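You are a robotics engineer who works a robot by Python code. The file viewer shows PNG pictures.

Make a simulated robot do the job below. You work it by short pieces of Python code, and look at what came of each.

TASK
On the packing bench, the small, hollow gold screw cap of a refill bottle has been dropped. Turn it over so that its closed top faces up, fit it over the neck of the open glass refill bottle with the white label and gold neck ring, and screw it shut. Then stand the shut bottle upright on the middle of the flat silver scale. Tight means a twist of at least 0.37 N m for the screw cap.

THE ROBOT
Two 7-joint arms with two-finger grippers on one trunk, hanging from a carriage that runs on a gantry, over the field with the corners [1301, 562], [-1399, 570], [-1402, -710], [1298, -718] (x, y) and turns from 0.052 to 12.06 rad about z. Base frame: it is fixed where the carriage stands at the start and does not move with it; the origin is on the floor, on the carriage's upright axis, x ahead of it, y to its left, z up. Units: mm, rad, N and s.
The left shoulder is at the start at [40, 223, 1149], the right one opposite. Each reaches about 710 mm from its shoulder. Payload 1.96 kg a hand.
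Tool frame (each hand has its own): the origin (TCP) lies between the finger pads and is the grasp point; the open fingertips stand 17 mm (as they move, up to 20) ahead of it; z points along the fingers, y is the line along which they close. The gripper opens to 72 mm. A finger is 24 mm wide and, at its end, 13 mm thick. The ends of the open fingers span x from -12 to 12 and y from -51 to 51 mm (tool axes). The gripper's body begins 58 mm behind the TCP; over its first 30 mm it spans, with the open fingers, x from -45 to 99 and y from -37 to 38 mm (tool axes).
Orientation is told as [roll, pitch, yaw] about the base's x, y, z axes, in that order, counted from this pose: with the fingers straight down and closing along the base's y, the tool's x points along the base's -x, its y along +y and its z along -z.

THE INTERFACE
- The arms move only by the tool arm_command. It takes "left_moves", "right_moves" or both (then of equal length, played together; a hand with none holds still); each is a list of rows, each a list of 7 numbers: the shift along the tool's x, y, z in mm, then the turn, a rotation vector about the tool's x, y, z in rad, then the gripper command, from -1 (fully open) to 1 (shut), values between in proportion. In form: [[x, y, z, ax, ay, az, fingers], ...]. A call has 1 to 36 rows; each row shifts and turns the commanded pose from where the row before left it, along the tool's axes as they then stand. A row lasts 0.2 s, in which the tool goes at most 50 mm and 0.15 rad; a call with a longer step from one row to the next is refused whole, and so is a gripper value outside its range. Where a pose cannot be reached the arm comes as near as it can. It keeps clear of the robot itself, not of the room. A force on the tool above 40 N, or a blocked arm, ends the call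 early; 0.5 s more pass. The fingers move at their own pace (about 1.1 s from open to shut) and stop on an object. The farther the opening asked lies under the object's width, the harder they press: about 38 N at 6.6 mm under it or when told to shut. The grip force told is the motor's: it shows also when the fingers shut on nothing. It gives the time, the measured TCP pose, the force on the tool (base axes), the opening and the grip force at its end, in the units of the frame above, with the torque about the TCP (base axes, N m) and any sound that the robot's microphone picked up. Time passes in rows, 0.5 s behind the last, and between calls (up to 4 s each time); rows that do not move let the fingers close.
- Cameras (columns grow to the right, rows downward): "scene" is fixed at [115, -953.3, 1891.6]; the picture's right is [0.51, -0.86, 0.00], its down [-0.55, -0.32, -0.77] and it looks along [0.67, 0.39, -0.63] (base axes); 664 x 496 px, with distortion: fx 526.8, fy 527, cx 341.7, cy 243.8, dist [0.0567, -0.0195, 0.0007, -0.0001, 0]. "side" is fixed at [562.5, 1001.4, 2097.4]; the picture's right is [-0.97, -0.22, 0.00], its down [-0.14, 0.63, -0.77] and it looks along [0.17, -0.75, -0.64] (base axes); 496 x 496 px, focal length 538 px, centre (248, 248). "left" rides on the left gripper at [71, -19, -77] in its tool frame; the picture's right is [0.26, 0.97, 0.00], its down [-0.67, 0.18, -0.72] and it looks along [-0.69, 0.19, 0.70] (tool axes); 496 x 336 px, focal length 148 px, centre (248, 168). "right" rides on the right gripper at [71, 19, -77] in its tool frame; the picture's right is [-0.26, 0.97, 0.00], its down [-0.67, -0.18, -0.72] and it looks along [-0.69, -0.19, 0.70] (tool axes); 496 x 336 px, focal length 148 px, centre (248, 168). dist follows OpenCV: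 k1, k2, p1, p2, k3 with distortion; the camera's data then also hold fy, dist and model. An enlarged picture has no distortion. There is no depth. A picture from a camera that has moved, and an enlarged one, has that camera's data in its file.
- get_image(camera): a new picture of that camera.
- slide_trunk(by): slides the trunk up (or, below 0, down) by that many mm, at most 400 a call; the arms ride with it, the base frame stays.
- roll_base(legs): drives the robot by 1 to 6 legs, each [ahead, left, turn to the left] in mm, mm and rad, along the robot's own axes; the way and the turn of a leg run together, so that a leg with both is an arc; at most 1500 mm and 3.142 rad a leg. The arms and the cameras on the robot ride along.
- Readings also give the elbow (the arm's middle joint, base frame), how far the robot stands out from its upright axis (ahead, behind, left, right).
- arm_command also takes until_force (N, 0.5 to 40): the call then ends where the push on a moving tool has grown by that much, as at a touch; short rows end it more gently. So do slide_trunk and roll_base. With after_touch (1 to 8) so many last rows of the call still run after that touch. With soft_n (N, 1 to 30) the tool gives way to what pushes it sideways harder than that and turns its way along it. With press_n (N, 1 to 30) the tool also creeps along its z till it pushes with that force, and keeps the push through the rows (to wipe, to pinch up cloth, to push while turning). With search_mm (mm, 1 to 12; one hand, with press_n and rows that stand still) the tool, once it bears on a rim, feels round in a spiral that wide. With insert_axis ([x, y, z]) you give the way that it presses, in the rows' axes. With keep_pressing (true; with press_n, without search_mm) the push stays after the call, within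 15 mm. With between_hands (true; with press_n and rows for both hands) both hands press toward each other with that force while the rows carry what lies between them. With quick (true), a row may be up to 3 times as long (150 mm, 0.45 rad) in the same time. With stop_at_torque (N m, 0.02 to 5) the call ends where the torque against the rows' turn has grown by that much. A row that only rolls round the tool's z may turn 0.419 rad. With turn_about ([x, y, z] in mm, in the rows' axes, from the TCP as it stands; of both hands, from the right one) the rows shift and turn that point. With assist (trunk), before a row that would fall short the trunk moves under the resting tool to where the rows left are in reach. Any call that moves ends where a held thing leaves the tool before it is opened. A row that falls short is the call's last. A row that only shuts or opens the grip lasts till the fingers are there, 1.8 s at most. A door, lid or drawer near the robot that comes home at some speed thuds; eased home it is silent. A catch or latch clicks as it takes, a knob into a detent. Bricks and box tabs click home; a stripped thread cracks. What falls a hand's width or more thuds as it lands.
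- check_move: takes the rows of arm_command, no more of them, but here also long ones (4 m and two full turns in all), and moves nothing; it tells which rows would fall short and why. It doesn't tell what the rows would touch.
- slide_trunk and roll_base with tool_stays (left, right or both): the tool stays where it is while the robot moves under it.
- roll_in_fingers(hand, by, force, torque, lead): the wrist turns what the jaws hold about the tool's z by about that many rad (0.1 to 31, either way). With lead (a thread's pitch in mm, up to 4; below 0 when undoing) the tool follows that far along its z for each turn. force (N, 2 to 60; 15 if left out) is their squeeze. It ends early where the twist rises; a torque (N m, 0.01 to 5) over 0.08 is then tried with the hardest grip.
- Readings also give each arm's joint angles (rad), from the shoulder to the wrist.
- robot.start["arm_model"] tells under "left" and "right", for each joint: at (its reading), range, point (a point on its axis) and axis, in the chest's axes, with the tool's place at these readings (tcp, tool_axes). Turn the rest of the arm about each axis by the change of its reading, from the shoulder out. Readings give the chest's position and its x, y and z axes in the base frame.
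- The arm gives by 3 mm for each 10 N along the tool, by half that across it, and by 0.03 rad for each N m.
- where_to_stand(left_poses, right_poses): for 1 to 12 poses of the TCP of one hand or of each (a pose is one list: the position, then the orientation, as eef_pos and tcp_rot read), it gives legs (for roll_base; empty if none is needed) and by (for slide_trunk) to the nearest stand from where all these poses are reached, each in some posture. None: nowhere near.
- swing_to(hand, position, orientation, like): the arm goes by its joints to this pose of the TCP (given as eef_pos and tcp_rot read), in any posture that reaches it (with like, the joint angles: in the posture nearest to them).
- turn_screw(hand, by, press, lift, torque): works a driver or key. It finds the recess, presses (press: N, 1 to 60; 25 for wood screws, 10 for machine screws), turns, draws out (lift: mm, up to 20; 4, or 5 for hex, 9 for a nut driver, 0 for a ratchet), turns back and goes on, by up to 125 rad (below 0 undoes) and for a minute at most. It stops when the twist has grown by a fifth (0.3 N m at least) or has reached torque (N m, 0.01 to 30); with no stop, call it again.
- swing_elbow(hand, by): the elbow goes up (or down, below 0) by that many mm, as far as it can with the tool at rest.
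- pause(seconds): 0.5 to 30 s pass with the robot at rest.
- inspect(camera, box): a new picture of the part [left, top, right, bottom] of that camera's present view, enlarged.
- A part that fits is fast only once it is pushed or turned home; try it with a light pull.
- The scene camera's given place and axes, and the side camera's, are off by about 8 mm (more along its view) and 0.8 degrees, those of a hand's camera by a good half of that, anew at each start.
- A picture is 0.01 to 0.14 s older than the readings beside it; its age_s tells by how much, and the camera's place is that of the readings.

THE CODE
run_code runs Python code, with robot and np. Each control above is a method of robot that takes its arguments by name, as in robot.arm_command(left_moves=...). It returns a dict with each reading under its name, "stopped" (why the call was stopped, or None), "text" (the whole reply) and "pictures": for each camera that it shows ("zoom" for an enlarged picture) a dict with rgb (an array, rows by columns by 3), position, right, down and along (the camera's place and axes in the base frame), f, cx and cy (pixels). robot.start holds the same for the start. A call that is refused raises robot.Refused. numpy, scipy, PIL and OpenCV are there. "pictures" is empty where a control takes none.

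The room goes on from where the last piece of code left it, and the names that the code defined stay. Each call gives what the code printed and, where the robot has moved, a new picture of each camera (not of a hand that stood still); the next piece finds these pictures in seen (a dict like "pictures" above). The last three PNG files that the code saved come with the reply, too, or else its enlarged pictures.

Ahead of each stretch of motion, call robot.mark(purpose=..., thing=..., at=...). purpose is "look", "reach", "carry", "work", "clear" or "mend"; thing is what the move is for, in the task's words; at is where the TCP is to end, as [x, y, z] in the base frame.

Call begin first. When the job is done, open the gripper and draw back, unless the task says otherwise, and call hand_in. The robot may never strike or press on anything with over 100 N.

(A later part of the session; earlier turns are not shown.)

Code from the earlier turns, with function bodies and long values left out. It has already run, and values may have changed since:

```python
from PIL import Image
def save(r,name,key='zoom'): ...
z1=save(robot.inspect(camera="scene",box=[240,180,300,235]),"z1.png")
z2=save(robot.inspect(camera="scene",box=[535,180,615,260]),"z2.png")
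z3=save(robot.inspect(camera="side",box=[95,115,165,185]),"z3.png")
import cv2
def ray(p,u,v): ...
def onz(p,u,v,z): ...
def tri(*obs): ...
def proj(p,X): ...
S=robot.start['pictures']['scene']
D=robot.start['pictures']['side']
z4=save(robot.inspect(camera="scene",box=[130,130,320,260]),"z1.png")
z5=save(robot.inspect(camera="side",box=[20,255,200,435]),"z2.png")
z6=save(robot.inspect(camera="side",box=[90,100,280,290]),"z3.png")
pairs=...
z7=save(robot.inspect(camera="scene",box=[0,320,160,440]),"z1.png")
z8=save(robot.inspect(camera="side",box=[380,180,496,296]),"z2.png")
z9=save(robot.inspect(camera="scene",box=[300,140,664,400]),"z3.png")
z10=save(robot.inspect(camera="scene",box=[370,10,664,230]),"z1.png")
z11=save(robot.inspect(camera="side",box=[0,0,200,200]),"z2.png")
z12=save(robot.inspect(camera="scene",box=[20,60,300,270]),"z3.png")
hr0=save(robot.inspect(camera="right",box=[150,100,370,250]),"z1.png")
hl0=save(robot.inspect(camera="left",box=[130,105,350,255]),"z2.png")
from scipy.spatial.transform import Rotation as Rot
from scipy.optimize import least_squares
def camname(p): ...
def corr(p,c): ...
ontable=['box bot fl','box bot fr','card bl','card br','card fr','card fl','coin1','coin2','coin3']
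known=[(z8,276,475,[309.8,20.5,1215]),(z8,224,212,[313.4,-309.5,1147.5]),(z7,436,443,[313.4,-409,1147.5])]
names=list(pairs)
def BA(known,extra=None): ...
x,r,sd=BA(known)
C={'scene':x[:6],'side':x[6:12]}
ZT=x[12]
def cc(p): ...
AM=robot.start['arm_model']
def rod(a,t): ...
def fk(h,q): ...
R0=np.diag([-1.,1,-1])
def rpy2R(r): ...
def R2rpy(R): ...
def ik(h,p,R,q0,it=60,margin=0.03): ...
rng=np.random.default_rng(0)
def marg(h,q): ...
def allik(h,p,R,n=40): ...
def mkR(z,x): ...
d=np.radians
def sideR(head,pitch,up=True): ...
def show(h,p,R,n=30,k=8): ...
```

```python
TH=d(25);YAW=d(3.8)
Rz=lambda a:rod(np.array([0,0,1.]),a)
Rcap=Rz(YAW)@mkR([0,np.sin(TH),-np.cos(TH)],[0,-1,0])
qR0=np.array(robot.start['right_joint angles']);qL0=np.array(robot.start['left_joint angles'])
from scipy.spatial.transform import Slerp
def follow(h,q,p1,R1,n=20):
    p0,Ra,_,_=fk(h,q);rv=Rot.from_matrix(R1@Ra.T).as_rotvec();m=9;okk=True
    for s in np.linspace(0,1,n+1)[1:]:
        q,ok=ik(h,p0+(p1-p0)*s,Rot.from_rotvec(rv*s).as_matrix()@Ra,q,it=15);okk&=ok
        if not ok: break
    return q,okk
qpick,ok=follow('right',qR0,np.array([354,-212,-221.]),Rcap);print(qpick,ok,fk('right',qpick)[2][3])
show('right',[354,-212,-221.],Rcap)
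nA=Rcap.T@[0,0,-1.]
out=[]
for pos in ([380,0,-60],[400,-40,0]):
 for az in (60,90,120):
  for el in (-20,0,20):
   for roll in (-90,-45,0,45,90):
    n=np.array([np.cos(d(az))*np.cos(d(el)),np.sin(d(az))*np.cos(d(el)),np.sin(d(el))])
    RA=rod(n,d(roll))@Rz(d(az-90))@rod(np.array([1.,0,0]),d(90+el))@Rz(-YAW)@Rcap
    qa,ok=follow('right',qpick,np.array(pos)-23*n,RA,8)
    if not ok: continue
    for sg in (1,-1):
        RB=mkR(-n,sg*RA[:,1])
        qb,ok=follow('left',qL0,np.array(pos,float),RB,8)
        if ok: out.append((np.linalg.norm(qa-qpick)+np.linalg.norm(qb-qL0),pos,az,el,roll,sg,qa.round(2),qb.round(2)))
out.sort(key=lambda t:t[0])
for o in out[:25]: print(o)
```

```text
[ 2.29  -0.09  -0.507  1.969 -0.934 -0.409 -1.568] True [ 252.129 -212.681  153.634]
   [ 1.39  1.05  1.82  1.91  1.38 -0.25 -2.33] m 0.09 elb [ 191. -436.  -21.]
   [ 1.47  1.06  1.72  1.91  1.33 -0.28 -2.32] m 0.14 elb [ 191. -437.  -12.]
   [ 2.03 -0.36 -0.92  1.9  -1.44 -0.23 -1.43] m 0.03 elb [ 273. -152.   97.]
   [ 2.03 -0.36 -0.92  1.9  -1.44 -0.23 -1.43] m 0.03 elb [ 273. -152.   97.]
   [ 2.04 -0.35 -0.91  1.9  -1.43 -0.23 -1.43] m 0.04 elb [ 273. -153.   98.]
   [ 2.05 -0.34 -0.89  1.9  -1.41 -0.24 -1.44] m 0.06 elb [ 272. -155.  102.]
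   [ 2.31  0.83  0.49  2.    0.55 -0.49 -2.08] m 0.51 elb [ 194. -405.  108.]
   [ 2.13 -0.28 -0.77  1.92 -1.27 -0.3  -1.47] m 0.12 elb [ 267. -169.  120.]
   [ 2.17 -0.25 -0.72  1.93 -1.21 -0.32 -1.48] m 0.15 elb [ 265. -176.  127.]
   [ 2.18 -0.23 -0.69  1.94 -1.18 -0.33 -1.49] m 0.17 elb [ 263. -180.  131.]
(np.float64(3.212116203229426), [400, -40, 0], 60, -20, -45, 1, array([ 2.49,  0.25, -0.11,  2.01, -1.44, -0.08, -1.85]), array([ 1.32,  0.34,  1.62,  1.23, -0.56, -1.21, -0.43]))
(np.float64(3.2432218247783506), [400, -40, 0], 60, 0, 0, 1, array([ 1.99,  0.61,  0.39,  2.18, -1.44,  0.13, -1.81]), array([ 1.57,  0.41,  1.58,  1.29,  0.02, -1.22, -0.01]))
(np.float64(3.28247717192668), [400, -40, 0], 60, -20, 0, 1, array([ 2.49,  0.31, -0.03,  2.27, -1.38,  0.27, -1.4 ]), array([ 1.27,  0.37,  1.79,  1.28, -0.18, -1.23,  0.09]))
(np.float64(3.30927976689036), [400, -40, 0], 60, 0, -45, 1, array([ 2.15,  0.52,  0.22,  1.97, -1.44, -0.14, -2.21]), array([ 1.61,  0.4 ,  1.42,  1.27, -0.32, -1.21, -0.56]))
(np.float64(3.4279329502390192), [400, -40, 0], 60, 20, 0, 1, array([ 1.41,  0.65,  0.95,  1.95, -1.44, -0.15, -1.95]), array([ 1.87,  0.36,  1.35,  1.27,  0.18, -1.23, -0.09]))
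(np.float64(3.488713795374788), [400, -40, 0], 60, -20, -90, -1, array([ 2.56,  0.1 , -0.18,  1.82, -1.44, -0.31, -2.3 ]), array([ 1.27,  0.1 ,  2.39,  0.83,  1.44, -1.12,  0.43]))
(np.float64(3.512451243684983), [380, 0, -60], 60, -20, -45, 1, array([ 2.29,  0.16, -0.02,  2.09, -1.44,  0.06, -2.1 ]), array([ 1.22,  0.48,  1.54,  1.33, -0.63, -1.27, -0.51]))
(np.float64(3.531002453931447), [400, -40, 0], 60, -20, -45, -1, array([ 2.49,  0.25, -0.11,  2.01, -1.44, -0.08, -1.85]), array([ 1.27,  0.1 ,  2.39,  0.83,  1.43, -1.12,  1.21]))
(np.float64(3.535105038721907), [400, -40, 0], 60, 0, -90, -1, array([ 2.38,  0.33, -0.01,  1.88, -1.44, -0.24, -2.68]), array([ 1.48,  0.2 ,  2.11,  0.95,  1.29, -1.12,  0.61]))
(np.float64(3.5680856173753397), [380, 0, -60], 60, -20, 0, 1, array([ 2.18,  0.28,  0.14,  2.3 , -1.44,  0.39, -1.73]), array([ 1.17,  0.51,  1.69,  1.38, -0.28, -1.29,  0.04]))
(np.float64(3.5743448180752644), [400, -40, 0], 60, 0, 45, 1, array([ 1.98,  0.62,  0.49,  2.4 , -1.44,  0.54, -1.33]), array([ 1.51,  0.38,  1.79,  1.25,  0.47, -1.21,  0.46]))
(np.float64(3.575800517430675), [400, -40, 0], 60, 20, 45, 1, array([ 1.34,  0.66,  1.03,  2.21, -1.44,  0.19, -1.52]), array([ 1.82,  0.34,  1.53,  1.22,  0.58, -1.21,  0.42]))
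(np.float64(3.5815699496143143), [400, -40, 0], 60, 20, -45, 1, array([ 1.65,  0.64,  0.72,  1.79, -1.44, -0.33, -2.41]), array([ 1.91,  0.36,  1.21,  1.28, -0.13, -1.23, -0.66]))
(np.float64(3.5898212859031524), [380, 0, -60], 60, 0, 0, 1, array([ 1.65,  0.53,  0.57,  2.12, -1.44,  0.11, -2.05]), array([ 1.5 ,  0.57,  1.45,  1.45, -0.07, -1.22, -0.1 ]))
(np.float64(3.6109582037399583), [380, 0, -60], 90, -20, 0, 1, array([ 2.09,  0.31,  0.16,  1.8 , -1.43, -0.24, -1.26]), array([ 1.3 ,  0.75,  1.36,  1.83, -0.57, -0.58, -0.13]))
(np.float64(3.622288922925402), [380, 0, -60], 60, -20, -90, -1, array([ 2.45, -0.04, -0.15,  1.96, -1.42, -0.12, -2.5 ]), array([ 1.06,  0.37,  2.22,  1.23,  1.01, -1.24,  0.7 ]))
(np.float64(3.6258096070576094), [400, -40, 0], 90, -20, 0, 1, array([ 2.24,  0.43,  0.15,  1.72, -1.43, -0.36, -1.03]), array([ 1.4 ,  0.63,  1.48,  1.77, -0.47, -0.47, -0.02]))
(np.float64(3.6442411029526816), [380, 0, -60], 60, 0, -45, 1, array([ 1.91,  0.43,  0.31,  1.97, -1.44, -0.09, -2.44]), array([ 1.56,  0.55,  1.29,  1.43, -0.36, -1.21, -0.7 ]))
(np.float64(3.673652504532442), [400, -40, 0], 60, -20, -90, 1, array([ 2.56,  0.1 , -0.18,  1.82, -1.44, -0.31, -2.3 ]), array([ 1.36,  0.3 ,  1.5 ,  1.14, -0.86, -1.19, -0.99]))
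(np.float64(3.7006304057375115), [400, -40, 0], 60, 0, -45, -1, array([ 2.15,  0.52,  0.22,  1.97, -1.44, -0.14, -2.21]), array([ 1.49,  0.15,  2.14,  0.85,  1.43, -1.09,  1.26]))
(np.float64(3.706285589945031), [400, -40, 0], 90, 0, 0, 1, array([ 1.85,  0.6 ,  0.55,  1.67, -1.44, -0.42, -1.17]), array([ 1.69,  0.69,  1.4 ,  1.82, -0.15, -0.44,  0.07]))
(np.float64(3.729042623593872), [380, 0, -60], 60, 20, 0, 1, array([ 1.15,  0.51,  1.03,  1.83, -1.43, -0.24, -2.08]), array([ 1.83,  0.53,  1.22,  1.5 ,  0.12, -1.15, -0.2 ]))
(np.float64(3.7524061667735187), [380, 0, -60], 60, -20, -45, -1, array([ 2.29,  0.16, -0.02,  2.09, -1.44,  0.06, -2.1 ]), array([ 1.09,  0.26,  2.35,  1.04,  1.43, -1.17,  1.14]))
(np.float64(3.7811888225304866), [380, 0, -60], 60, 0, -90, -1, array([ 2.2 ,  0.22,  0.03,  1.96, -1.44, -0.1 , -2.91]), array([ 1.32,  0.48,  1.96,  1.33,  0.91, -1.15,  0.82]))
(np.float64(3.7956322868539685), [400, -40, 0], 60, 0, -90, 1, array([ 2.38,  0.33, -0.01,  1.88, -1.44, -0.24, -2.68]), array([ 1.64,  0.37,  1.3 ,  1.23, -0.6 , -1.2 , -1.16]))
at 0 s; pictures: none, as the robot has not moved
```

```python
robot.mark(purpose="reach",thing="gold screw cap",at=[1154,-66,928])
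r=robot.roll_base(legs=[[790,140,0]])
print(r['text'])
last=r
```

```text
clock: 5.3
left_eef_pos: [1107.8, 107.3, 1231.3]
left_tcp_rot: [-0.001, 0.0, -0.003]
left_wrist_force: [0.0, -0.1, -0.6]
left_torque: [0.01, -0.02, 0.03]
left_grip_width: 72.0
left_finger_force: 0.1
left_joint angles: [2.937, -0.19, 0.813, 1.344, 0.358, -1.515, 0.473]
left_elbow: [908.0, 291.4, 1390.7]
right_eef_pos: [1110.3, -221.5, 1164.4]
right_tcp_rot: [-0.001, 0.001, -0.003]
right_wrist_force: [0.0, 0.0, 0.3]
right_torque: [0.0, 0.06, -0.03]
right_grip_width: 72.0
right_finger_force: 0.1
right_joint angles: [2.96, -0.143, -0.763, 1.857, -0.632, -1.18, -0.152]
right_elbow: [902.3, -66.6, 1402.2]
trunk travel left (down, up): [-631.0, 209.0]
robot x, y, heading: [800.3, 141.4, -0.008]
stands out: [358.0, 94.0, 282.0, 410.0]
chest position: [796.3, 139.1, 1149.1]
chest axes: [[1.0, -0.003, -0.0001], [0.003, 1.0, 0.0], [0.0001, 0.0, 1.0]]
at 5 s; pictures: scene, right, left, side
```

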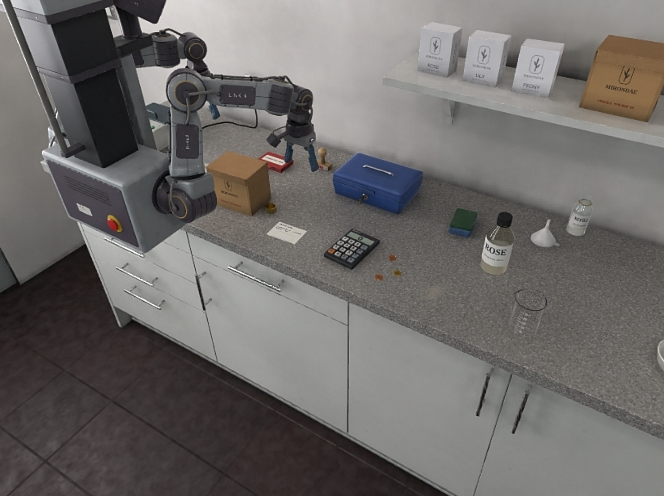

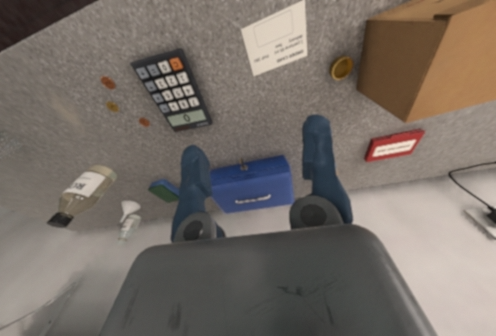

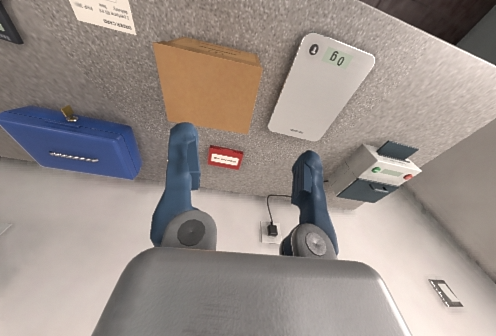

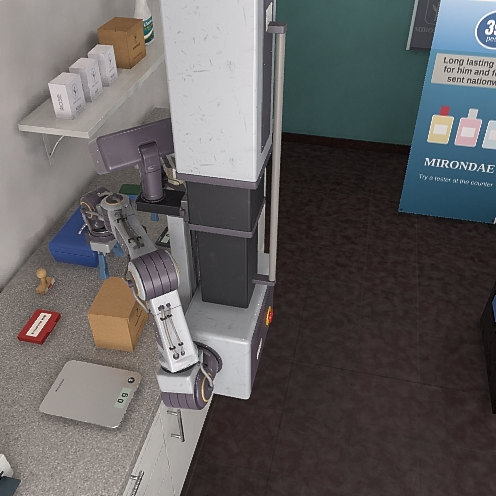

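```python
st1=last
def zoom(cam,box,name=None):
    p=robot.inspect(camera=cam,box=[int(b) for b in box])["pictures"]['zoom']
    p=dict(p);p['cam']=cam
    if name: Image.fromarray(p['rgb']).save(name)
    return p
a1=zoom('scene',[255,80,355,180],'z1.png')
a2=zoom('side',[65,185,165,285],'z2.png')
a3=zoom('right',[235,0,425,128],'z3.png')
```

```text
at 5 s; pictures: z1.png, z2.png, z3.png
```

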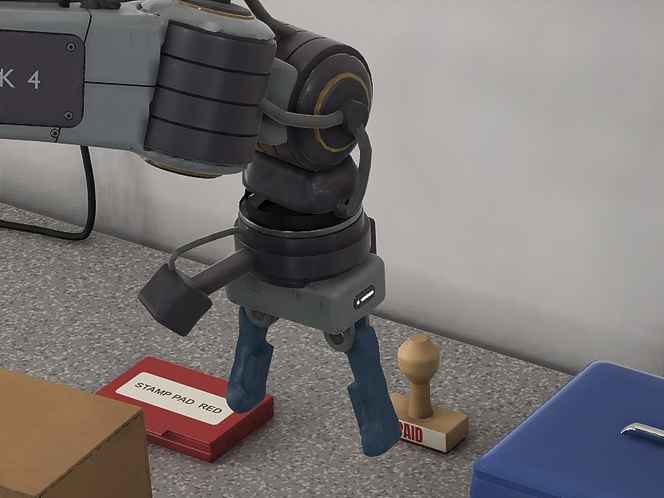

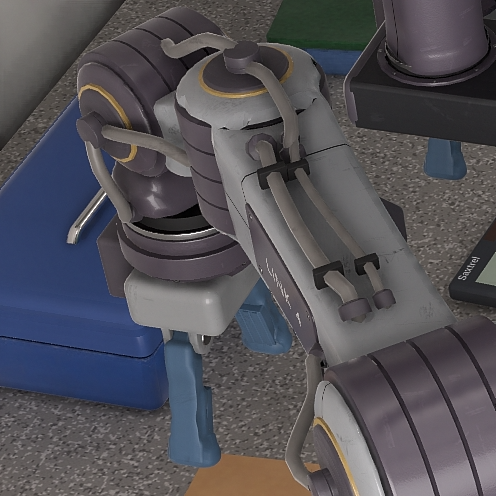

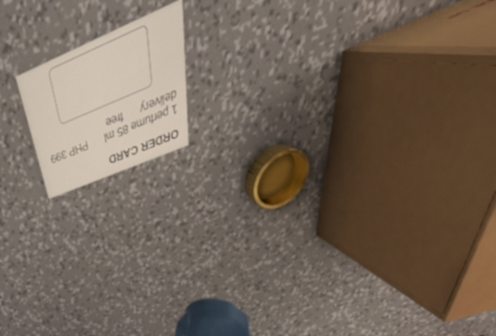

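```python
a4=zoom('left',[235,25,415,147],'z1.png')
a5=zoom('left',[60,0,275,146],'z2.png')
a6=zoom('scene',[40,120,240,270],'z3.png')
```

```text
at 5 s; pictures: z1.png, z2.png, z3.png
```

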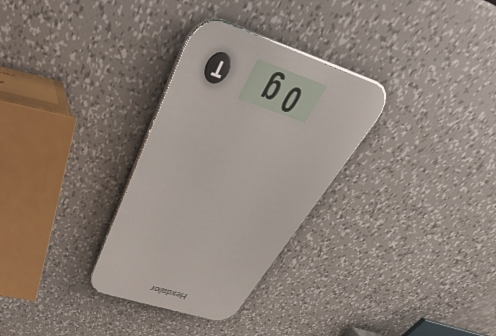

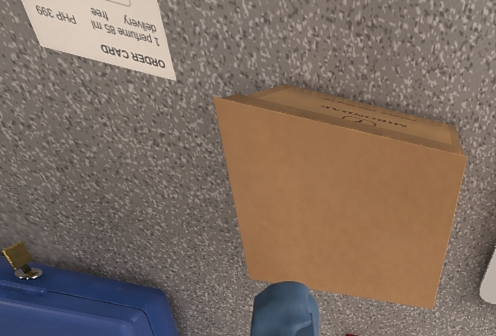

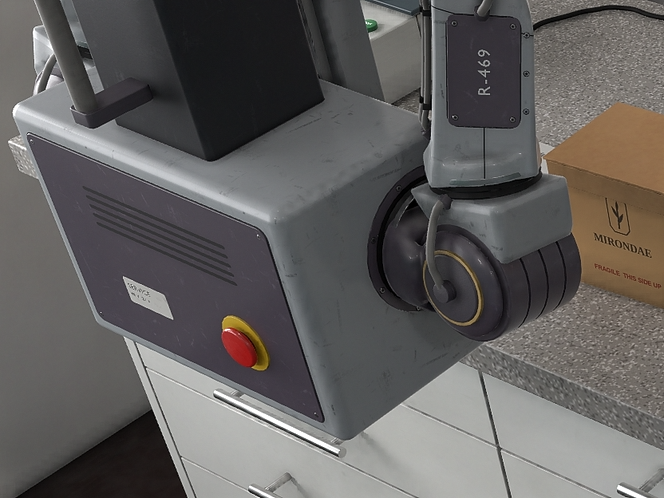

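```python
def cam_of(p): return p.get('cam') or camname(p)
def corr(p,c):
    q=dict(p);A=np.column_stack([p['right'],p['down'],p['along']]).astype(float)
    U,_,Vt=np.linalg.svd(A);A=U@Vt
    q['position']=np.array(p['position'])+A@c[:3];B=A@Rot.from_rotvec(c[3:]).as_matrix()
    q['right'],q['down'],q['along']=B.T
    return q
hr0=dict(hr0);hr0['cam']='right';hl0=dict(hl0);hl0['cam']='left'
OBS={k:list(v) for k,v in pairs.items()}
OBS['card fr']+=[(a3,16,76)];OBS['card br']+=[(a3,50,198),(a5,41,46)];OBS['card bl']+=[(a3,188,144),(a5,176,80)];OBS['card fl']+=[(a3,181,1)]
OBS['box bot fr']+=[(a3,342,52),(z1,167,330)];OBS['box bot br']=[(a3,317,234),(z1,342,168)]
OBS['box top br']+=[(a3,447,320),(a5,249,278)]
OBS['box top fr']+=[(a5,215,97)];OBS['box top fl']+=[(a5,466,156),(a4,75,118)];OBS['box top bl']+=[(a5,434,307),(a4,36,299)]
OBS['T']+=[(a4,217,67.5)]
ontable=ontable+['box bot br']
def pose(r,h): return np.array(r[h+'_eef_pos'],float),rpy2R(r[h+'_tcp_rot'])
def T(r,h,v): p,R=pose(r,h);return p+R@np.array(v,float)
KN=list(known)+[(a2,194,466,T(st1,'left',[0,49.5,16.5]),4),(a2,444,178,T(st1,'right',[0,49.5,16.5]),4),(a1,386,446,T(st1,'right',[0,-49.5,16.5]),5)]
CAMS=['scene','side','left','right']
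def BA2(extra=None):
    global C,ZT,PT
    names=list(OBS)
    X0=np.concatenate([np.zeros(24),[903]]+[tri(*[o[:3] for o in OBS[k]])[0] for k in names])
    def res(x):
        c=dict(zip(CAMS,x[:24].reshape(4,6)));zt=x[24];P=x[25:].reshape(-1,3);r=[];cache={}
        def cp(p):
            if id(p) not in cache: cache[id(p)]=corr(p,c[cam_of(p)])
            return cache[id(p)]
        for k,v in c.items():
            f=1 if k in('scene','side') else .55
            r+=list(v[:3]/np.array([5,5,8])/f)+list(v[3:]/0.009/f)
        for k,X in zip(names,P):
            for o in OBS[k]:
                p,u,v=o[:3];s=o[3] if len(o)>3 else (0.7 if 'dist' in p else 1.3)
                r+=list((proj(cp(p),X)-[u,v])/s)
            if k in ontable: r.append((X[2]-zt-(1.5 if 'coin' in k else 0))/0.7)
        for kk in KN:
            p,u,v,X=kk[:4]; s=kk[4] if len(kk)>4 else 4
            r+=list((proj(cp(p),X)-[u,v])/s)
        if extra: r+=extra(c,zt,dict(zip(names,P)))
        return np.array(r)
    s=least_squares(res,X0,x_scale=np.concatenate([[1,1,1,.001,.001,.001]*4,np.ones(len(X0)-24)]),loss='soft_l1',max_nfev=30)
    sd=np.sqrt(np.diag(np.linalg.inv(s.jac.T@s.jac)));x=s.x;r=res(x)
    C=dict(zip(CAMS,x[:24].reshape(4,6)));ZT=x[24];PT=dict(zip(names,x[25:].reshape(-1,3)))
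    for i,k in enumerate(CAMS): print(k,C[k][:3].round(1),(C[k][3:]*1000).round(1),'sd',sd[6*i:6*i+3].round(1),(sd[6*i+3:6*i+6]*1000).round(1))
    print('ZT',ZT,sd[24],'max',np.abs(r).max(),'rms',np.sqrt((r**2).mean()))
    return dict(zip(names,sd[25:].reshape(-1,3)))
def cc(p): return corr(p,C[cam_of(p)])
sd=BA2()
for k in PT: print(k,PT[k].round(1),sd[k].round(1))
print('cap rim',tri((cc(z1),338.5,236),(cc(a3),281,178)))
for kk in KN: print(proj(cc(kk[0]),kk[3]),kk[1:3])
# trunk underside: corner at x=chest-90
o,dd=ray(cc(a6),340,441);print(o+dd*(796-90-o[0])/dd[0])
o,dd=ray(cc(a6),272,215);print(o+dd*(796-90-o[0])/dd[0])
```

```text
scene [ 3.7  8.1 -2.1] [  0.7 -11.3  -3.5] sd [3.9 4.2 3.4] [3.3 2.9 2.4]
side [ 2.1  3.1 -4.4] [7.4 1.7 2.2] sd [4.4 3.6 3.4] [2.5 2.9 2.4]
left [ 0.1 -1.7  8.3] [1.2 4.8 5.7] sd [2.  1.9 2.7] [4.4 4.5 3.8]
right [-1.   4.6  4.8] [ 1.2 -4.   5.8] sd [2.2 2.3 2.8] [4.7 5.3 5.3]
ZT 909.9106675035935 2.375821764932846 max 1.8837819918899097 rms 0.5200052600463938
T [1051.   229.2  929.2] [2.1 2.  2.7]
box top fl [1086.2  123.8 1046. ] [1.9 1.8 2.6]
box top fr [1096.1  -24.4 1047.4] [1.9 1.9 2.4]
box top br [1208.1  -16.5 1048.2] [2.2 2.  2.4]
box top bl [1198.3  132.2 1046.3] [2.2 1.9 2.7]
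box bot fl [1090.6  124.2  909.7] [2.3 2.2 2.5]
box bot fr [1099.5  -24.8  909.8] [1.9 2.  2.4]
card bl [1121.5 -114.6  910. ] [1.9 1.9 2.4]
card br [1126.7 -213.4  910.4] [2.  2.1 2.5]
card fr [1056.3 -218.1  910. ] [1.8 2.  2.4]
card fl [1052.  -118.5  909.8] [1.8 1.9 2.4]
coin1 [1147.2 -490.7  911.3] [2.7 2.8 2.5]
coin2 [1097.8 -532.1  911.4] [2.8 2.9 2.5]
coin3 [1057.8 -495.8  911.4] [2.5 2.7 2.5]
rose top [1257.5 -746.3 1087.2] [3.4 3.1 3.3]
shelf tl [1357.5 -328.4 1329.6] [2.8 2.8 2.8]
shelf bl [1359.6 -327.9 1307.9] [2.8 2.7 2.6]
rosebox tfl [1441.  -391.3 1442.9] [3.  2.8 2.7]
rosebox tfr [1438.5 -481.6 1443.2] [3.1 2.9 2.7]
shbox tfl [1423.4 -821.4 1464.7] [3.7 3.1 3.1]
shbox bfl [1423.4 -821.3 1329.8] [3.8 3.2 3.2]
funnel [1445.7 -830.7  984.9] [3.7 3.2 3.5]
ring [1537.  -900.  1013.7] [4.1 3.5 3.7]
box bot br [1208.8  -16.4  909.9] [2.3 2.4 2.5]
cap rim (array([1153.709,  -58.702,  928.604]), [0.3374234790295399, 0.3374234790297155])
[278.661 475.838] (276, 475)
[223.486 212.906] (224, 212)
[437.116 443.42 ] (436, 443)
[193.245 465.115] (194, 466)
[442.503 178.699] (444, 178)
[391.984 449.953] (386, 446)
[ 706.     -23.606 1045.4  ]
[ 706.     -27.342 1245.343]
at 5 s; pictures: none, as the robot has not moved
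```

```python
from scipy.interpolate import PchipInterpolator, CubicSpline
from scipy.spatial.transform import RotationSpline
G={'left':-1.,'right':-1.}
def gw(w): return float(np.clip(1-2*w/72,-1,1))
def path(p0,Ra,wps,vmax=38,wmax=0.125):
    P=[np.array(p0,float)]+[np.array(w[0],float) for w in wps];Rs=[Ra]+[w[1] for w in wps]
    t=[0]
    for i in range(1,len(P)):
        t.append(t[-1]+max(np.linalg.norm(P[i]-P[i-1])/vmax,Rot.from_matrix(Rs[i]@Rs[i-1].T).magnitude()/wmax,1e-3))
    t=np.array(t);fp=PchipInterpolator(t,np.array(P));fr=Slerp(t,Rot.from_matrix(Rs))
    return t[-1],lambda s:(fp(np.clip(s,0,1)*t[-1]),fr(np.clip(s,0,1)*t[-1]).as_matrix())
def ease(n):
    w=np.ones(n)
    if n>=5: w[0]=w[-1]=.35;w[1]=w[-2]=.75
    elif n>=3: w[0]=w[-1]=.6
    return np.cumsum(w)/w.sum(),w.sum()
def plan(W,g=None,vmax=38,wmax=0.125,n=None,st=None):
    st=st or last;g=g or {}
    ps={h:path(*pose(st,h),w,vmax,wmax) for h,w in W.items()}
    L=max(v[0] for v in ps.values())
    if n is None:
        n=1
        while ease(n)[1]<L: n+=1
    ss=ease(n)[0];out={}
    for h,(l,f) in ps.items():
        p,R=pose(st,h);rows=[]
        for s in ss:
            p2,R2=f(s)
            rows.append([float(v) for v in list(R.T@(p2-p))+list(Rot.from_matrix(R.T@R2).as_rotvec())+[g.get(h,G[h])]]);p,R=p2,R2
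        out[h+'_moves']=rows
    return out
def brief(r):
    print('t',r['clock'],'stopped:',r['stopped'])
    for h in('left','right'):
        print(h,r[h+'_eef_pos'],r[h+'_tcp_rot'],'F',r[h+'_wrist_force'],'M',r[h+'_torque'],'w',r[h+'_grip_width'],r[h+'_finger_force'],'\n   q',r[h+'_joint angles'],'elb',r[h+'_elbow'])
    print('chest',r['chest position'])
    for l in r['text'].split('\n'):
        if not l.startswith(('left_','right_','clock','chest','stands','trunk tr','robot x')) or 'mean' in l: print(' |',l)
def go(m,**kw):
    global last
    r=robot.arm_command(**m,**kw);last=r
    for h in('left','right'):
        if h+'_moves' in m: G[h]=m[h+'_moves'][-1][6]
    brief(r);return r
TH=d(20);YAW=d(4.2)
Rcap=Rz(YAW)@mkR([0,np.sin(TH),-np.cos(TH)],[0,-1,0])
capc=np.array([1153.7,-58.7,ZT])
pg=capc+np.array([0,0,24])+Rz(YAW)@[0,-4.6,0]
pre=pg-60*Rcap[:,2]
mid=np.array([1140,-150,1075.]);Rm=Slerp([0,1],Rot.from_matrix([pose(last,'right')[1],Rcap]))(0.75).as_matrix()
m=plan({'right':[(mid,Rm),(pre,Rcap)]},g={'right':gw(58)})
print(len(m['right_moves']),pre);ck=robot.check_move(**m);print(ck['text'])
```

```text
16 [1155.54   -83.754  990.292]
every row is in reach
at 5 s; pictures: scene, side
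```

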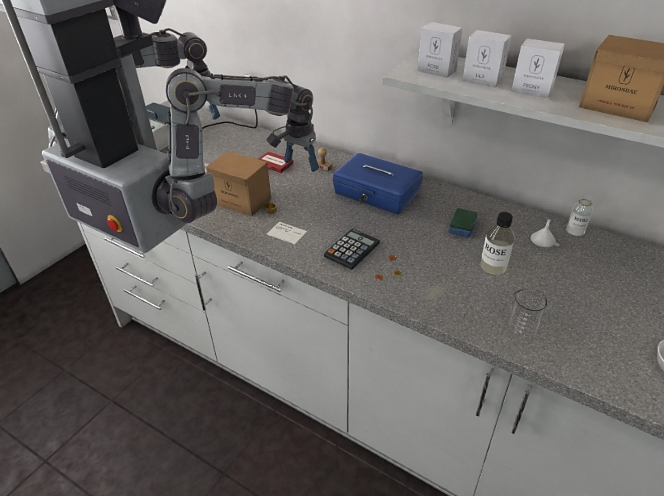

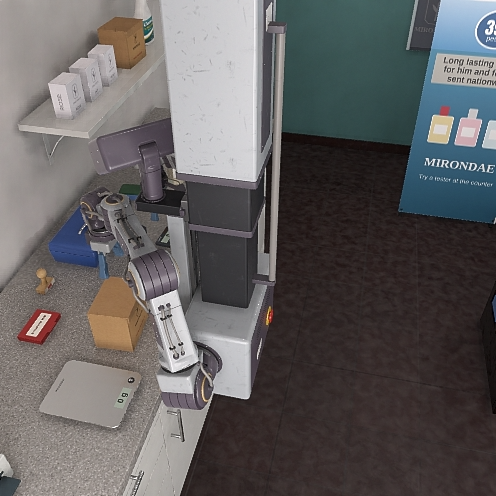

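```python
robot.mark(purpose="reach",thing="gold screw cap",at=[float(v) for v in pg])
st2=go(m)
b1=zoom('scene',[225,140,345,230],'z1.png')
u,v=proj(st2['pictures']['right'],capc+[0,0,10]);print(u,v)
b2=zoom('right',[u-62,max(0,v-42),u+62,max(0,v-42)+84],'z2.png')
b3=zoom('right',[100,0,460,244],'z3.png')
```

```text
t 9.1 stopped: None
left [1108.2, 107.4, 1231.3] [-0.001, 0.0, -0.003] F [-0.6, 0.7, -0.2] M [0.01, 0.02, 0.0] w 72.0 0.1 
   q [2.937, -0.19, 0.813, 1.346, 0.358, -1.513, 0.473] elb [908.0, 291.4, 1390.7]
right [1153.3, -82.6, 991.3] [-0.002, -0.353, 1.644] F [0.6, -0.4, 0.4] M [0.02, -0.03, 0.01] w 58.1 0.0 
   q [2.47, -0.195, -0.586, 1.986, -1.004, -0.559, -1.473] elb [1013.5, -49.2, 1335.5]
chest [796.7, 139.2, 1149.4]
 | right joints allow a turn about the tool's z of: [4.712, -1.571]
Traceback (most recent call last):
  File "code14", line 5, in <module>
    u,v=proj(st2['pictures']['right'],capc+[0,0,10]);print(u,v)
             ~~~~~~~~~~~~~~~^^^^^^^^^
KeyError: 'right'
at 9 s; pictures: scene, right, side, z1.png
```

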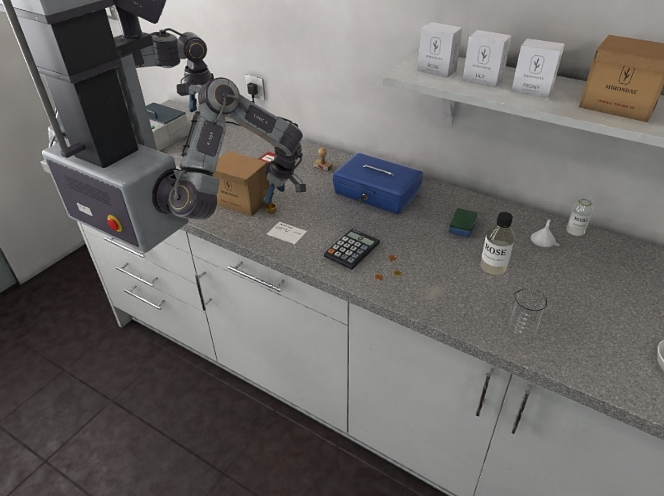

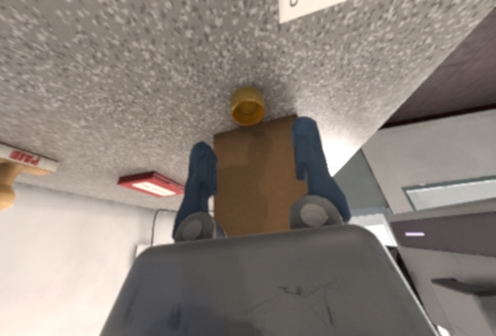

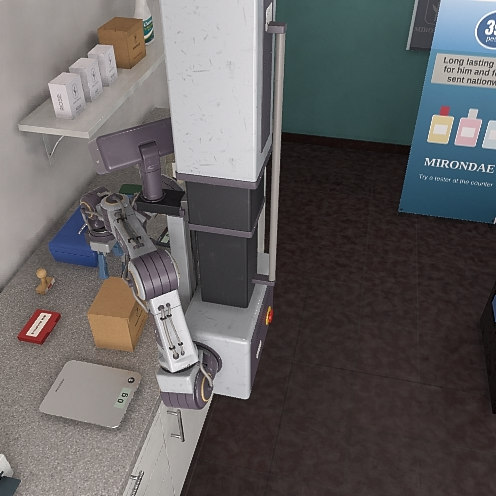

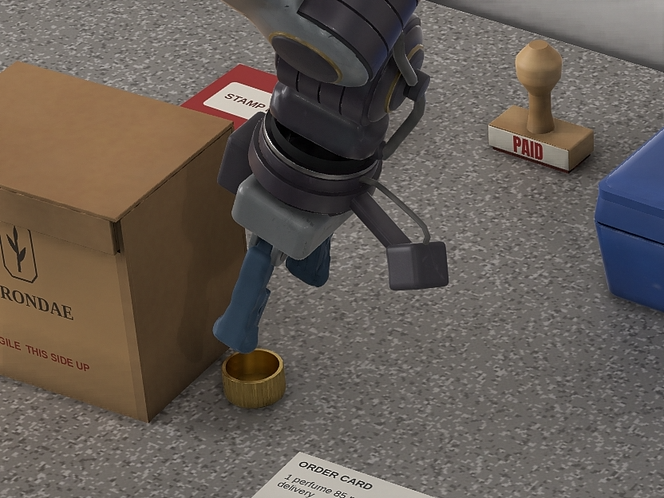

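```python
st2=last
b2=zoom('right',[190,66,314,150],'z1.png')
b3=zoom('right',[190,0,390,135],'z2.png')
b4=zoom('scene',[245,175,305,220],'z3.png')
for p in (b2,b3): print({a:b for a,b in p.items() if a!='rgb'})
```

```text
{'position': array([1142.2, -176.3, 1038.2]), 'right': array([-0.981,  0.174,  0.09 ]), 'down': array([0.154, 0.399, 0.904]), 'along': array([ 0.122,  0.9  , -0.418]), 'f': 593.2, 'cx': 232.0, 'cy': 408.0, 'age_s': 0.039, 'cam': 'right'}
{'position': array([1142.2, -176.3, 1038.2]), 'right': array([-0.981,  0.174,  0.09 ]), 'down': array([0.154, 0.399, 0.904]), 'along': array([ 0.122,  0.9  , -0.418]), 'f': 367.8, 'cx': 143.8, 'cy': 416.6, 'age_s': 0.039, 'cam': 'right'}
at 9 s; pictures: z1.png, z2.png, z3.png
```

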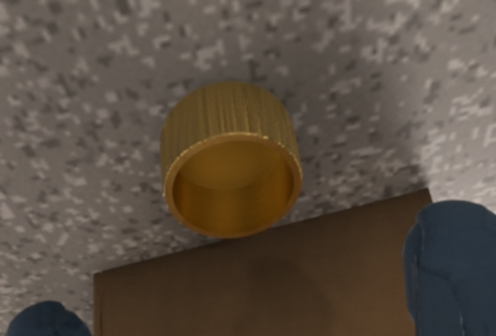

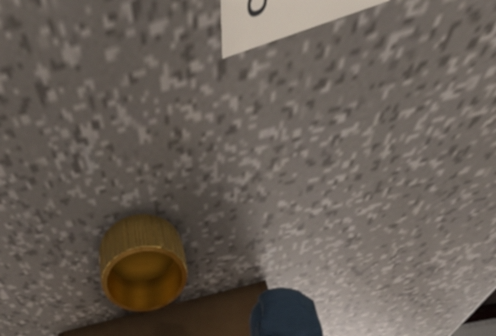

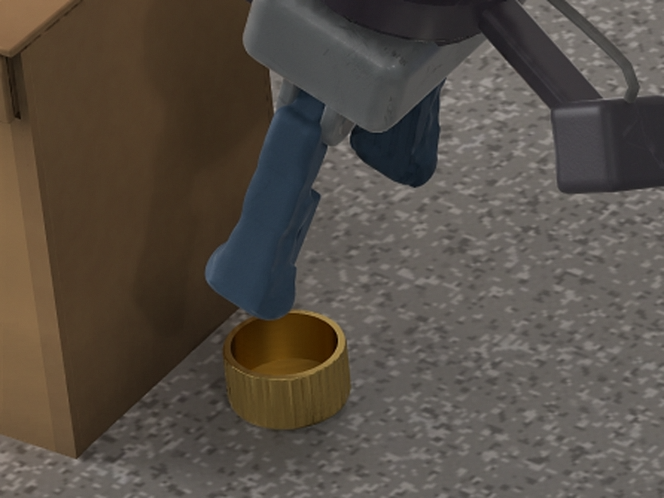

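```python
OBS['card bl']+=[(b3,222.5,57.5)];OBS['box bot fr']+=[(b2,428,189,2)];OBS['box bot br']+=[(b2,94,272.5,2)]
OBS['cap rim']=[(z1,338.5,236),(a3,281,178),(b2,233,188,2)]
KN+=[(b4,243,300,T(st2,'right',[0,42.5,18]),7)]
sd=BA2()
for k in ('card bl','box bot fr','box bot br','cap rim','box top fr','box top br','ring'): print(k,PT[k].round(1),sd[k].round(1))
for kk in KN: print(proj(cc(kk[0]),kk[3]),kk[1:3])
def circ(c,r,n=[0,0,1],N=60):
    n=np.array(n,float);n/=np.linalg.norm(n);a=np.cross(n,[1,0.01,0.02]);a/=np.linalg.norm(a);b=np.cross(n,a)
    return [np.array(c)+r*(np.cos(t)*a+np.sin(t)*b) for t in np.linspace(0,2*np.pi,N)]
def overlay(p,curves,name,sc=2,raw=False):
    im=cv2.resize(p['rgb'],None,fx=sc,fy=sc,interpolation=cv2.INTER_CUBIC).copy();q=p if raw else cc(p)
    cols=[(0,255,0),(255,0,0),(0,255,255),(255,0,255),(255,255,0),(0,0,255)]
    for i,cv in enumerate(curves):
        for X in cv:
            u=proj(q,X)*sc
            if np.all(np.abs(u)<1e4): cv2.circle(im,(int(round(u[0]*16)),int(round(u[1]*16))),20,cols[i%6],-1,cv2.LINE_AA,4)
    Image.fromarray(im).save(name)
c=PT['cap rim'];cv=[circ(c,17.5),circ([c[0],c[1],ZT],17.5),circ(c,15)]
overlay(b2,cv,'z1.png');overlay(b4,cv,'z2.png',1.5);overlay(a3,cv,'z3.png')
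```

```text
scene [ 3.9  7.6 -1.4] [ -0.2 -11.7  -3.2] sd [3.9 3.8 3. ] [2.7 2.4 2.3]
side [ 1.7  3.  -3.4] [7.2 2.3 1.5] sd [4.2 3.5 3.1] [2.3 2.5 2.4]
left [ 0.1 -2.5  8.2] [1.7 4.9 5.8] sd [1.7 1.8 2. ] [4.5 4.2 3.7]
right [-1.5  4.   5.6] [ 3.  -2.8  5.9] sd [1.4 1.9 1.5] [4.8 4.3 4.4]
ZT 909.4649073161157 1.5807368846996281 max 1.8728587405462065 rms 0.5252280682598727
card bl [1120.5 -114.7  909.6] [0.8 0.8 1.6]
box bot fr [1098.6  -24.9  909.4] [0.9 1.  1.6]
box bot br [1208.   -16.6  909.3] [1.2 1.3 1.7]
cap rim [1154.2  -58.   926.7] [1.1 1.2 1.8]
box top fr [1095.4  -24.5 1046.8] [1.1 1.2 1.8]
box top br [1207.5  -16.7 1047.4] [1.3 1.1 1.8]
ring [1536.1 -899.6 1012.9] [2.9 1.9 3.1]
[278.516 476.15 ] (276, 475)
[223.258 213.02 ] (224, 212)
[437.42  443.344] (436, 443)
[191.966 464.357] (194, 466)
[441.539 177.85 ] (444, 178)
[392.585 448.493] (386, 446)
[234.593 304.271] (243, 300)
at 9 s; pictures: z1.png, z2.png, z3.png
```

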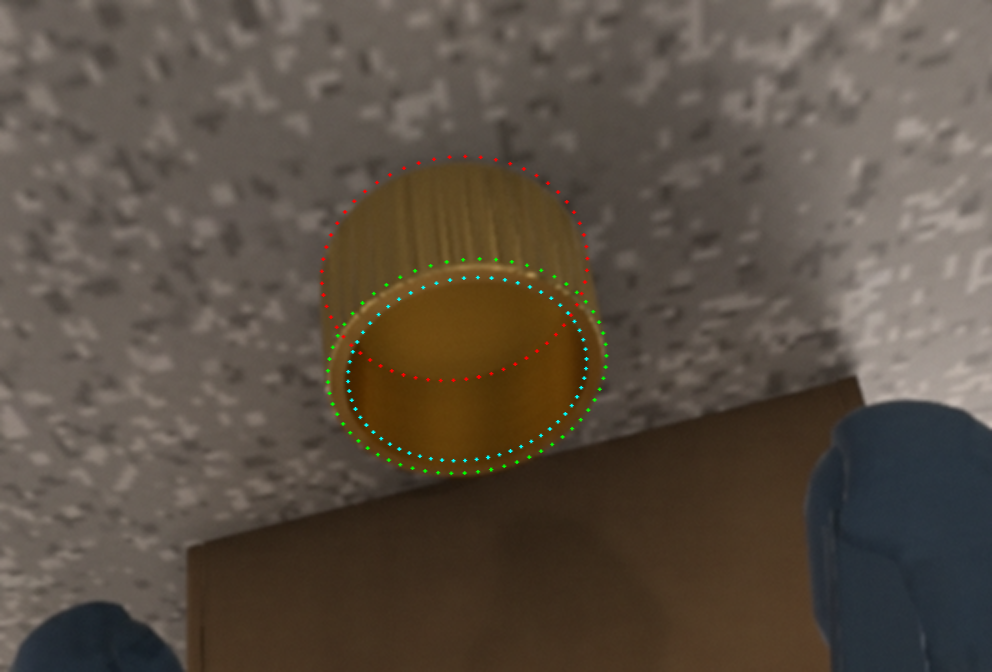

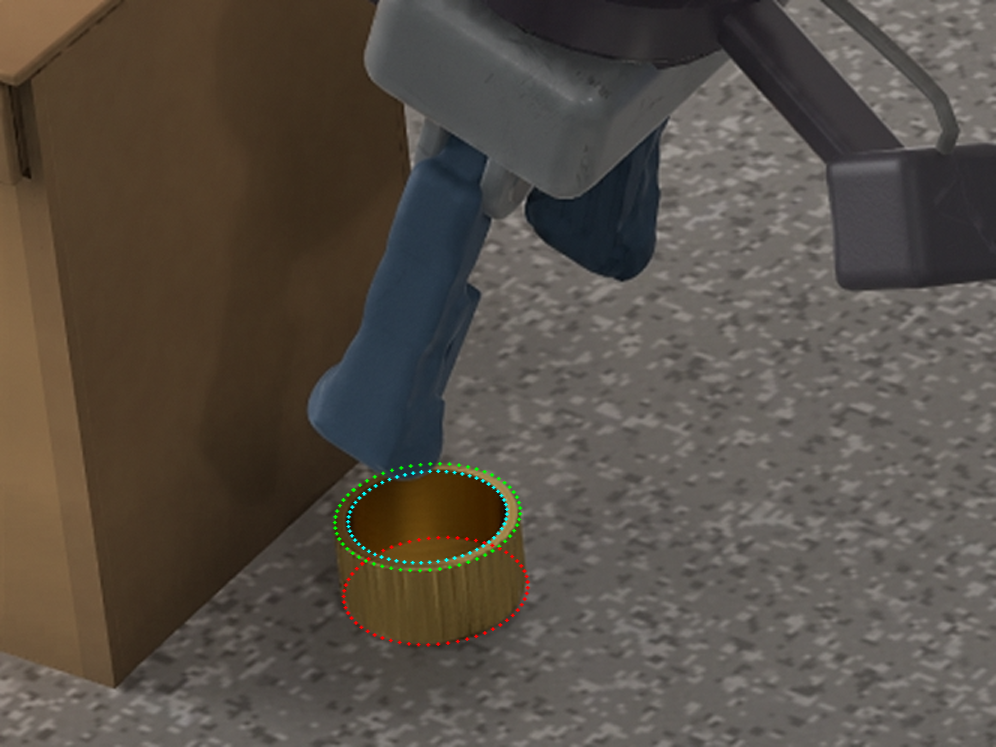

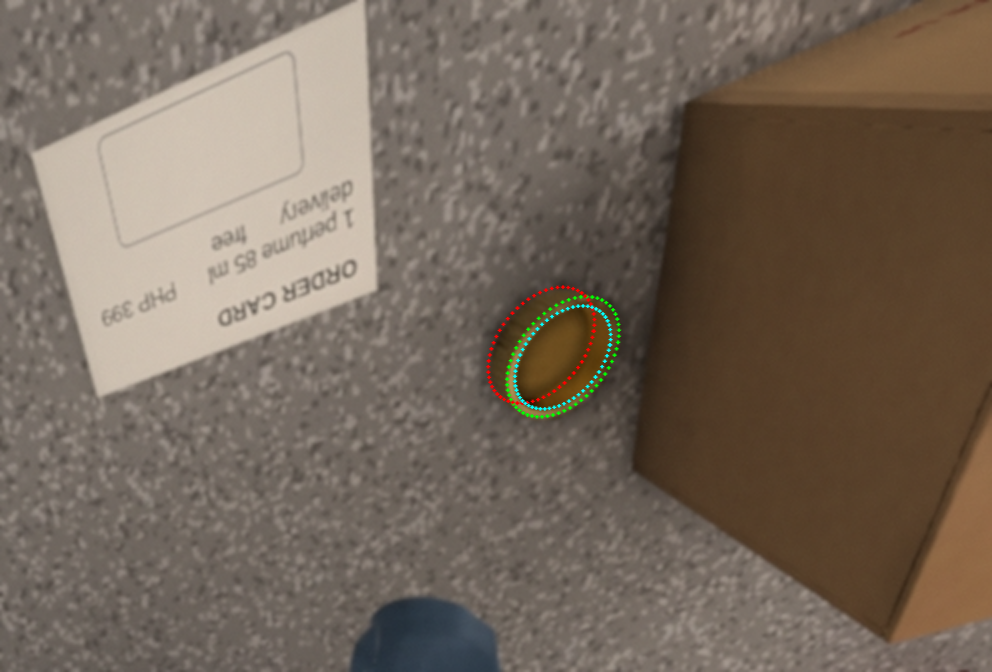

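```python
capc=np.array([1154.2,-58.0,ZT]);CAPH=17.0;CAPR=17.1
pg=capc+np.array([0,0,23.5])+Rz(YAW)@[0,-4.6,0]
robot.mark(purpose="reach",thing="gold screw cap",at=[float(v) for v in pg])
st3=go(plan({'right':[(pg,Rcap)]},vmax=10),until_force=4)
c1=zoom('right',[180,100,350,215],'z1.png')
c2=zoom('scene',[243,180,315,234],'z2.png')
```

```text
t 12.2 stopped: None
left [1108.2, 107.4, 1231.4] [-0.001, 0.0, -0.003] F [0.1, 0.5, 0.3] M [0.01, 0.02, -0.01] w 72.0 0.2 
   q [2.937, -0.192, 0.813, 1.344, 0.358, -1.515, 0.473] elb [908.0, 291.4, 1390.7]
right [1157.1, -61.7, 932.0] [-0.001, -0.351, 1.643] F [-0.9, 0.1, 0.3] M [0.01, -0.03, 0.02] w 58.1 0.1 
   q [2.342, -0.175, -0.456, 1.988, -0.86, -0.403, -1.513] elb [1039.8, -52.9, 1311.3]
chest [796.8, 139.3, 1149.1]
 | right joints allow a turn about the tool's z of: [4.887, -1.571]
at 12 s; pictures: scene, right, side, z1.png, z2.png
```

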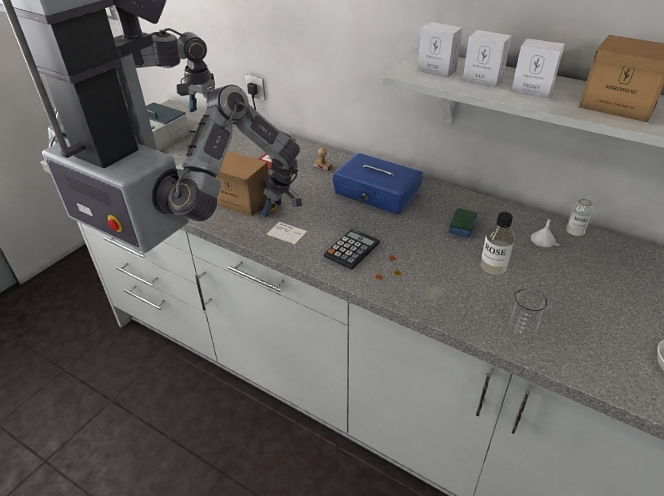

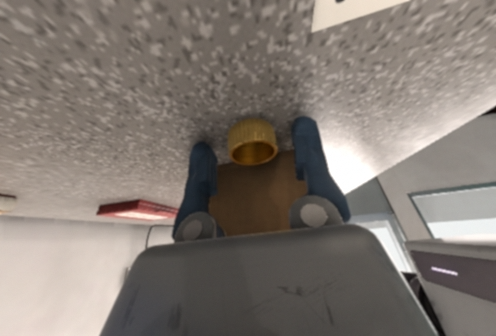

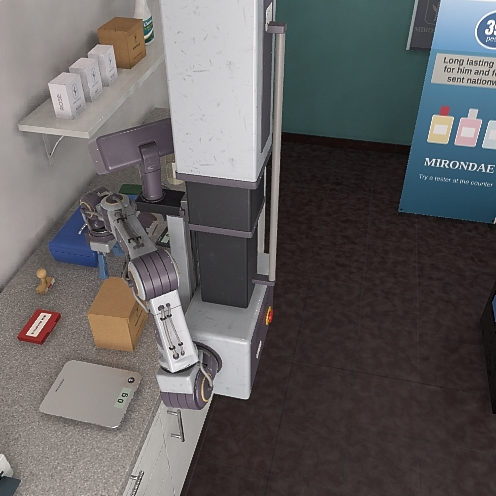

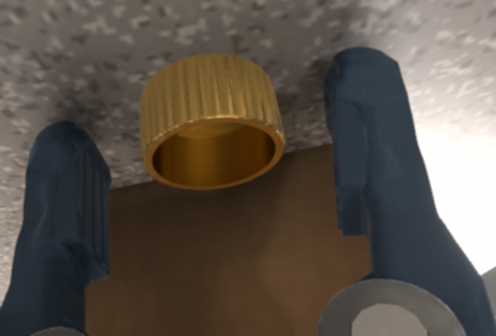

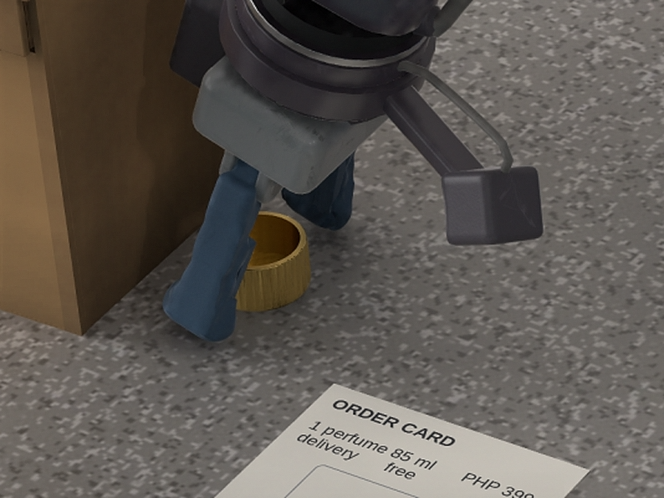

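```python
c3=zoom('right',[270,0,394,84])
Image.fromarray(c3['rgb']).save('z2.png')
c=PT['cap rim'];cv=[circ(c,17.1),circ([c[0],c[1],ZT],17.1),
 [T(st3,'right',[x,y,z]) for y in (-29,29) for x in(-12,0,12) for z in np.arange(-15,21,5)]]
overlay(c1,cv,'z1.png')
p,R=pose(st3,'right');print(R.T@(c-p),R.T@(np.array([c[0],c[1],ZT])-p))
```

```text
[-1.884  2.633  6.315] [ 4.047  2.649 22.514]
at 12 s; pictures: z2.png, z1.png
```

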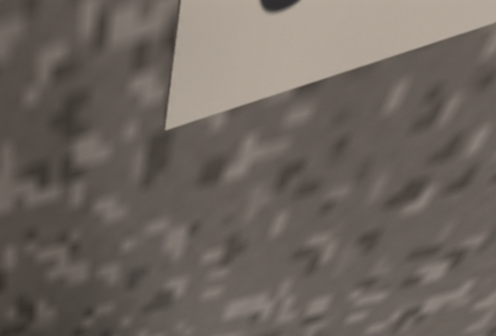

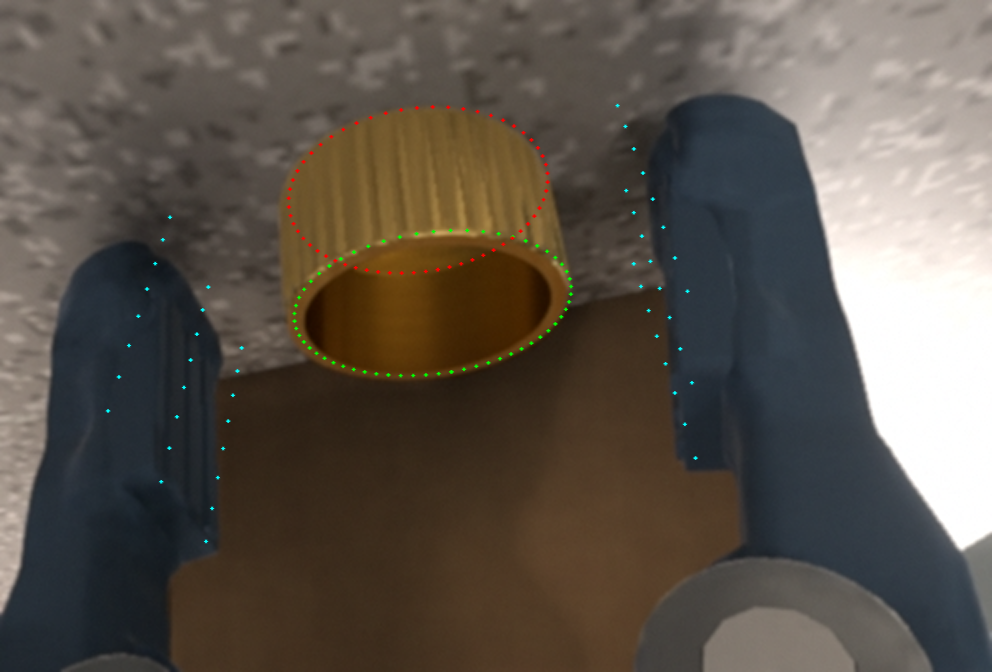

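```python
robot.mark(purpose="reach",thing="gold screw cap",at=[1155,-62,932])
st4=go({'right_moves':[[0,2,0,0,0,0,gw(29)],[0,0,0,0,0,0,gw(29)]]+[[0,0,0,0,0,0,gw(29)]]*2})
d1=zoom('right',[190,100,320,188],'z0.png')
p,R=pose(st4,'right');cv=[circ(c,17.1),circ([c[0],c[1],ZT],17.1)]
overlay(d1,cv,'z1.png')
print(R.T@(c-p),R.T@(np.array([c[0],c[1],ZT])-p))
```

```text
t 13.4 stopped: None
left [1108.2, 107.4, 1231.4] [-0.001, 0.0, -0.003] F [0.1, -0.4, 0.1] M [0.0, 0.0, -0.01] w 72.0 0.1 
   q [2.937, -0.192, 0.813, 1.346, 0.358, -1.515, 0.473] elb [908.0, 291.4, 1390.7]
right [1154.5, -63.1, 932.5] [0.008, -0.348, 1.64] F [0.1, 0.0, 0.9] M [0.02, 0.03, -0.02] w 33.6 21.7 
   q [2.342, -0.18, -0.454, 1.99, -0.859, -0.408, -1.508] elb [1043.3, -51.5, 1310.9]
chest [796.8, 139.2, 1149.1]
 | left_mean force: [-0.07, 0.02, 0.02]
 | right_mean force: [-0.12, 0.03, 0.22]
 | right joints allow a turn about the tool's z of: [4.887, -1.571]
[-2.869 -0.11   7.194] [ 3.014 -0.239 23.409]
at 13 s; pictures: scene, right, side, z0.png, z1.png
```

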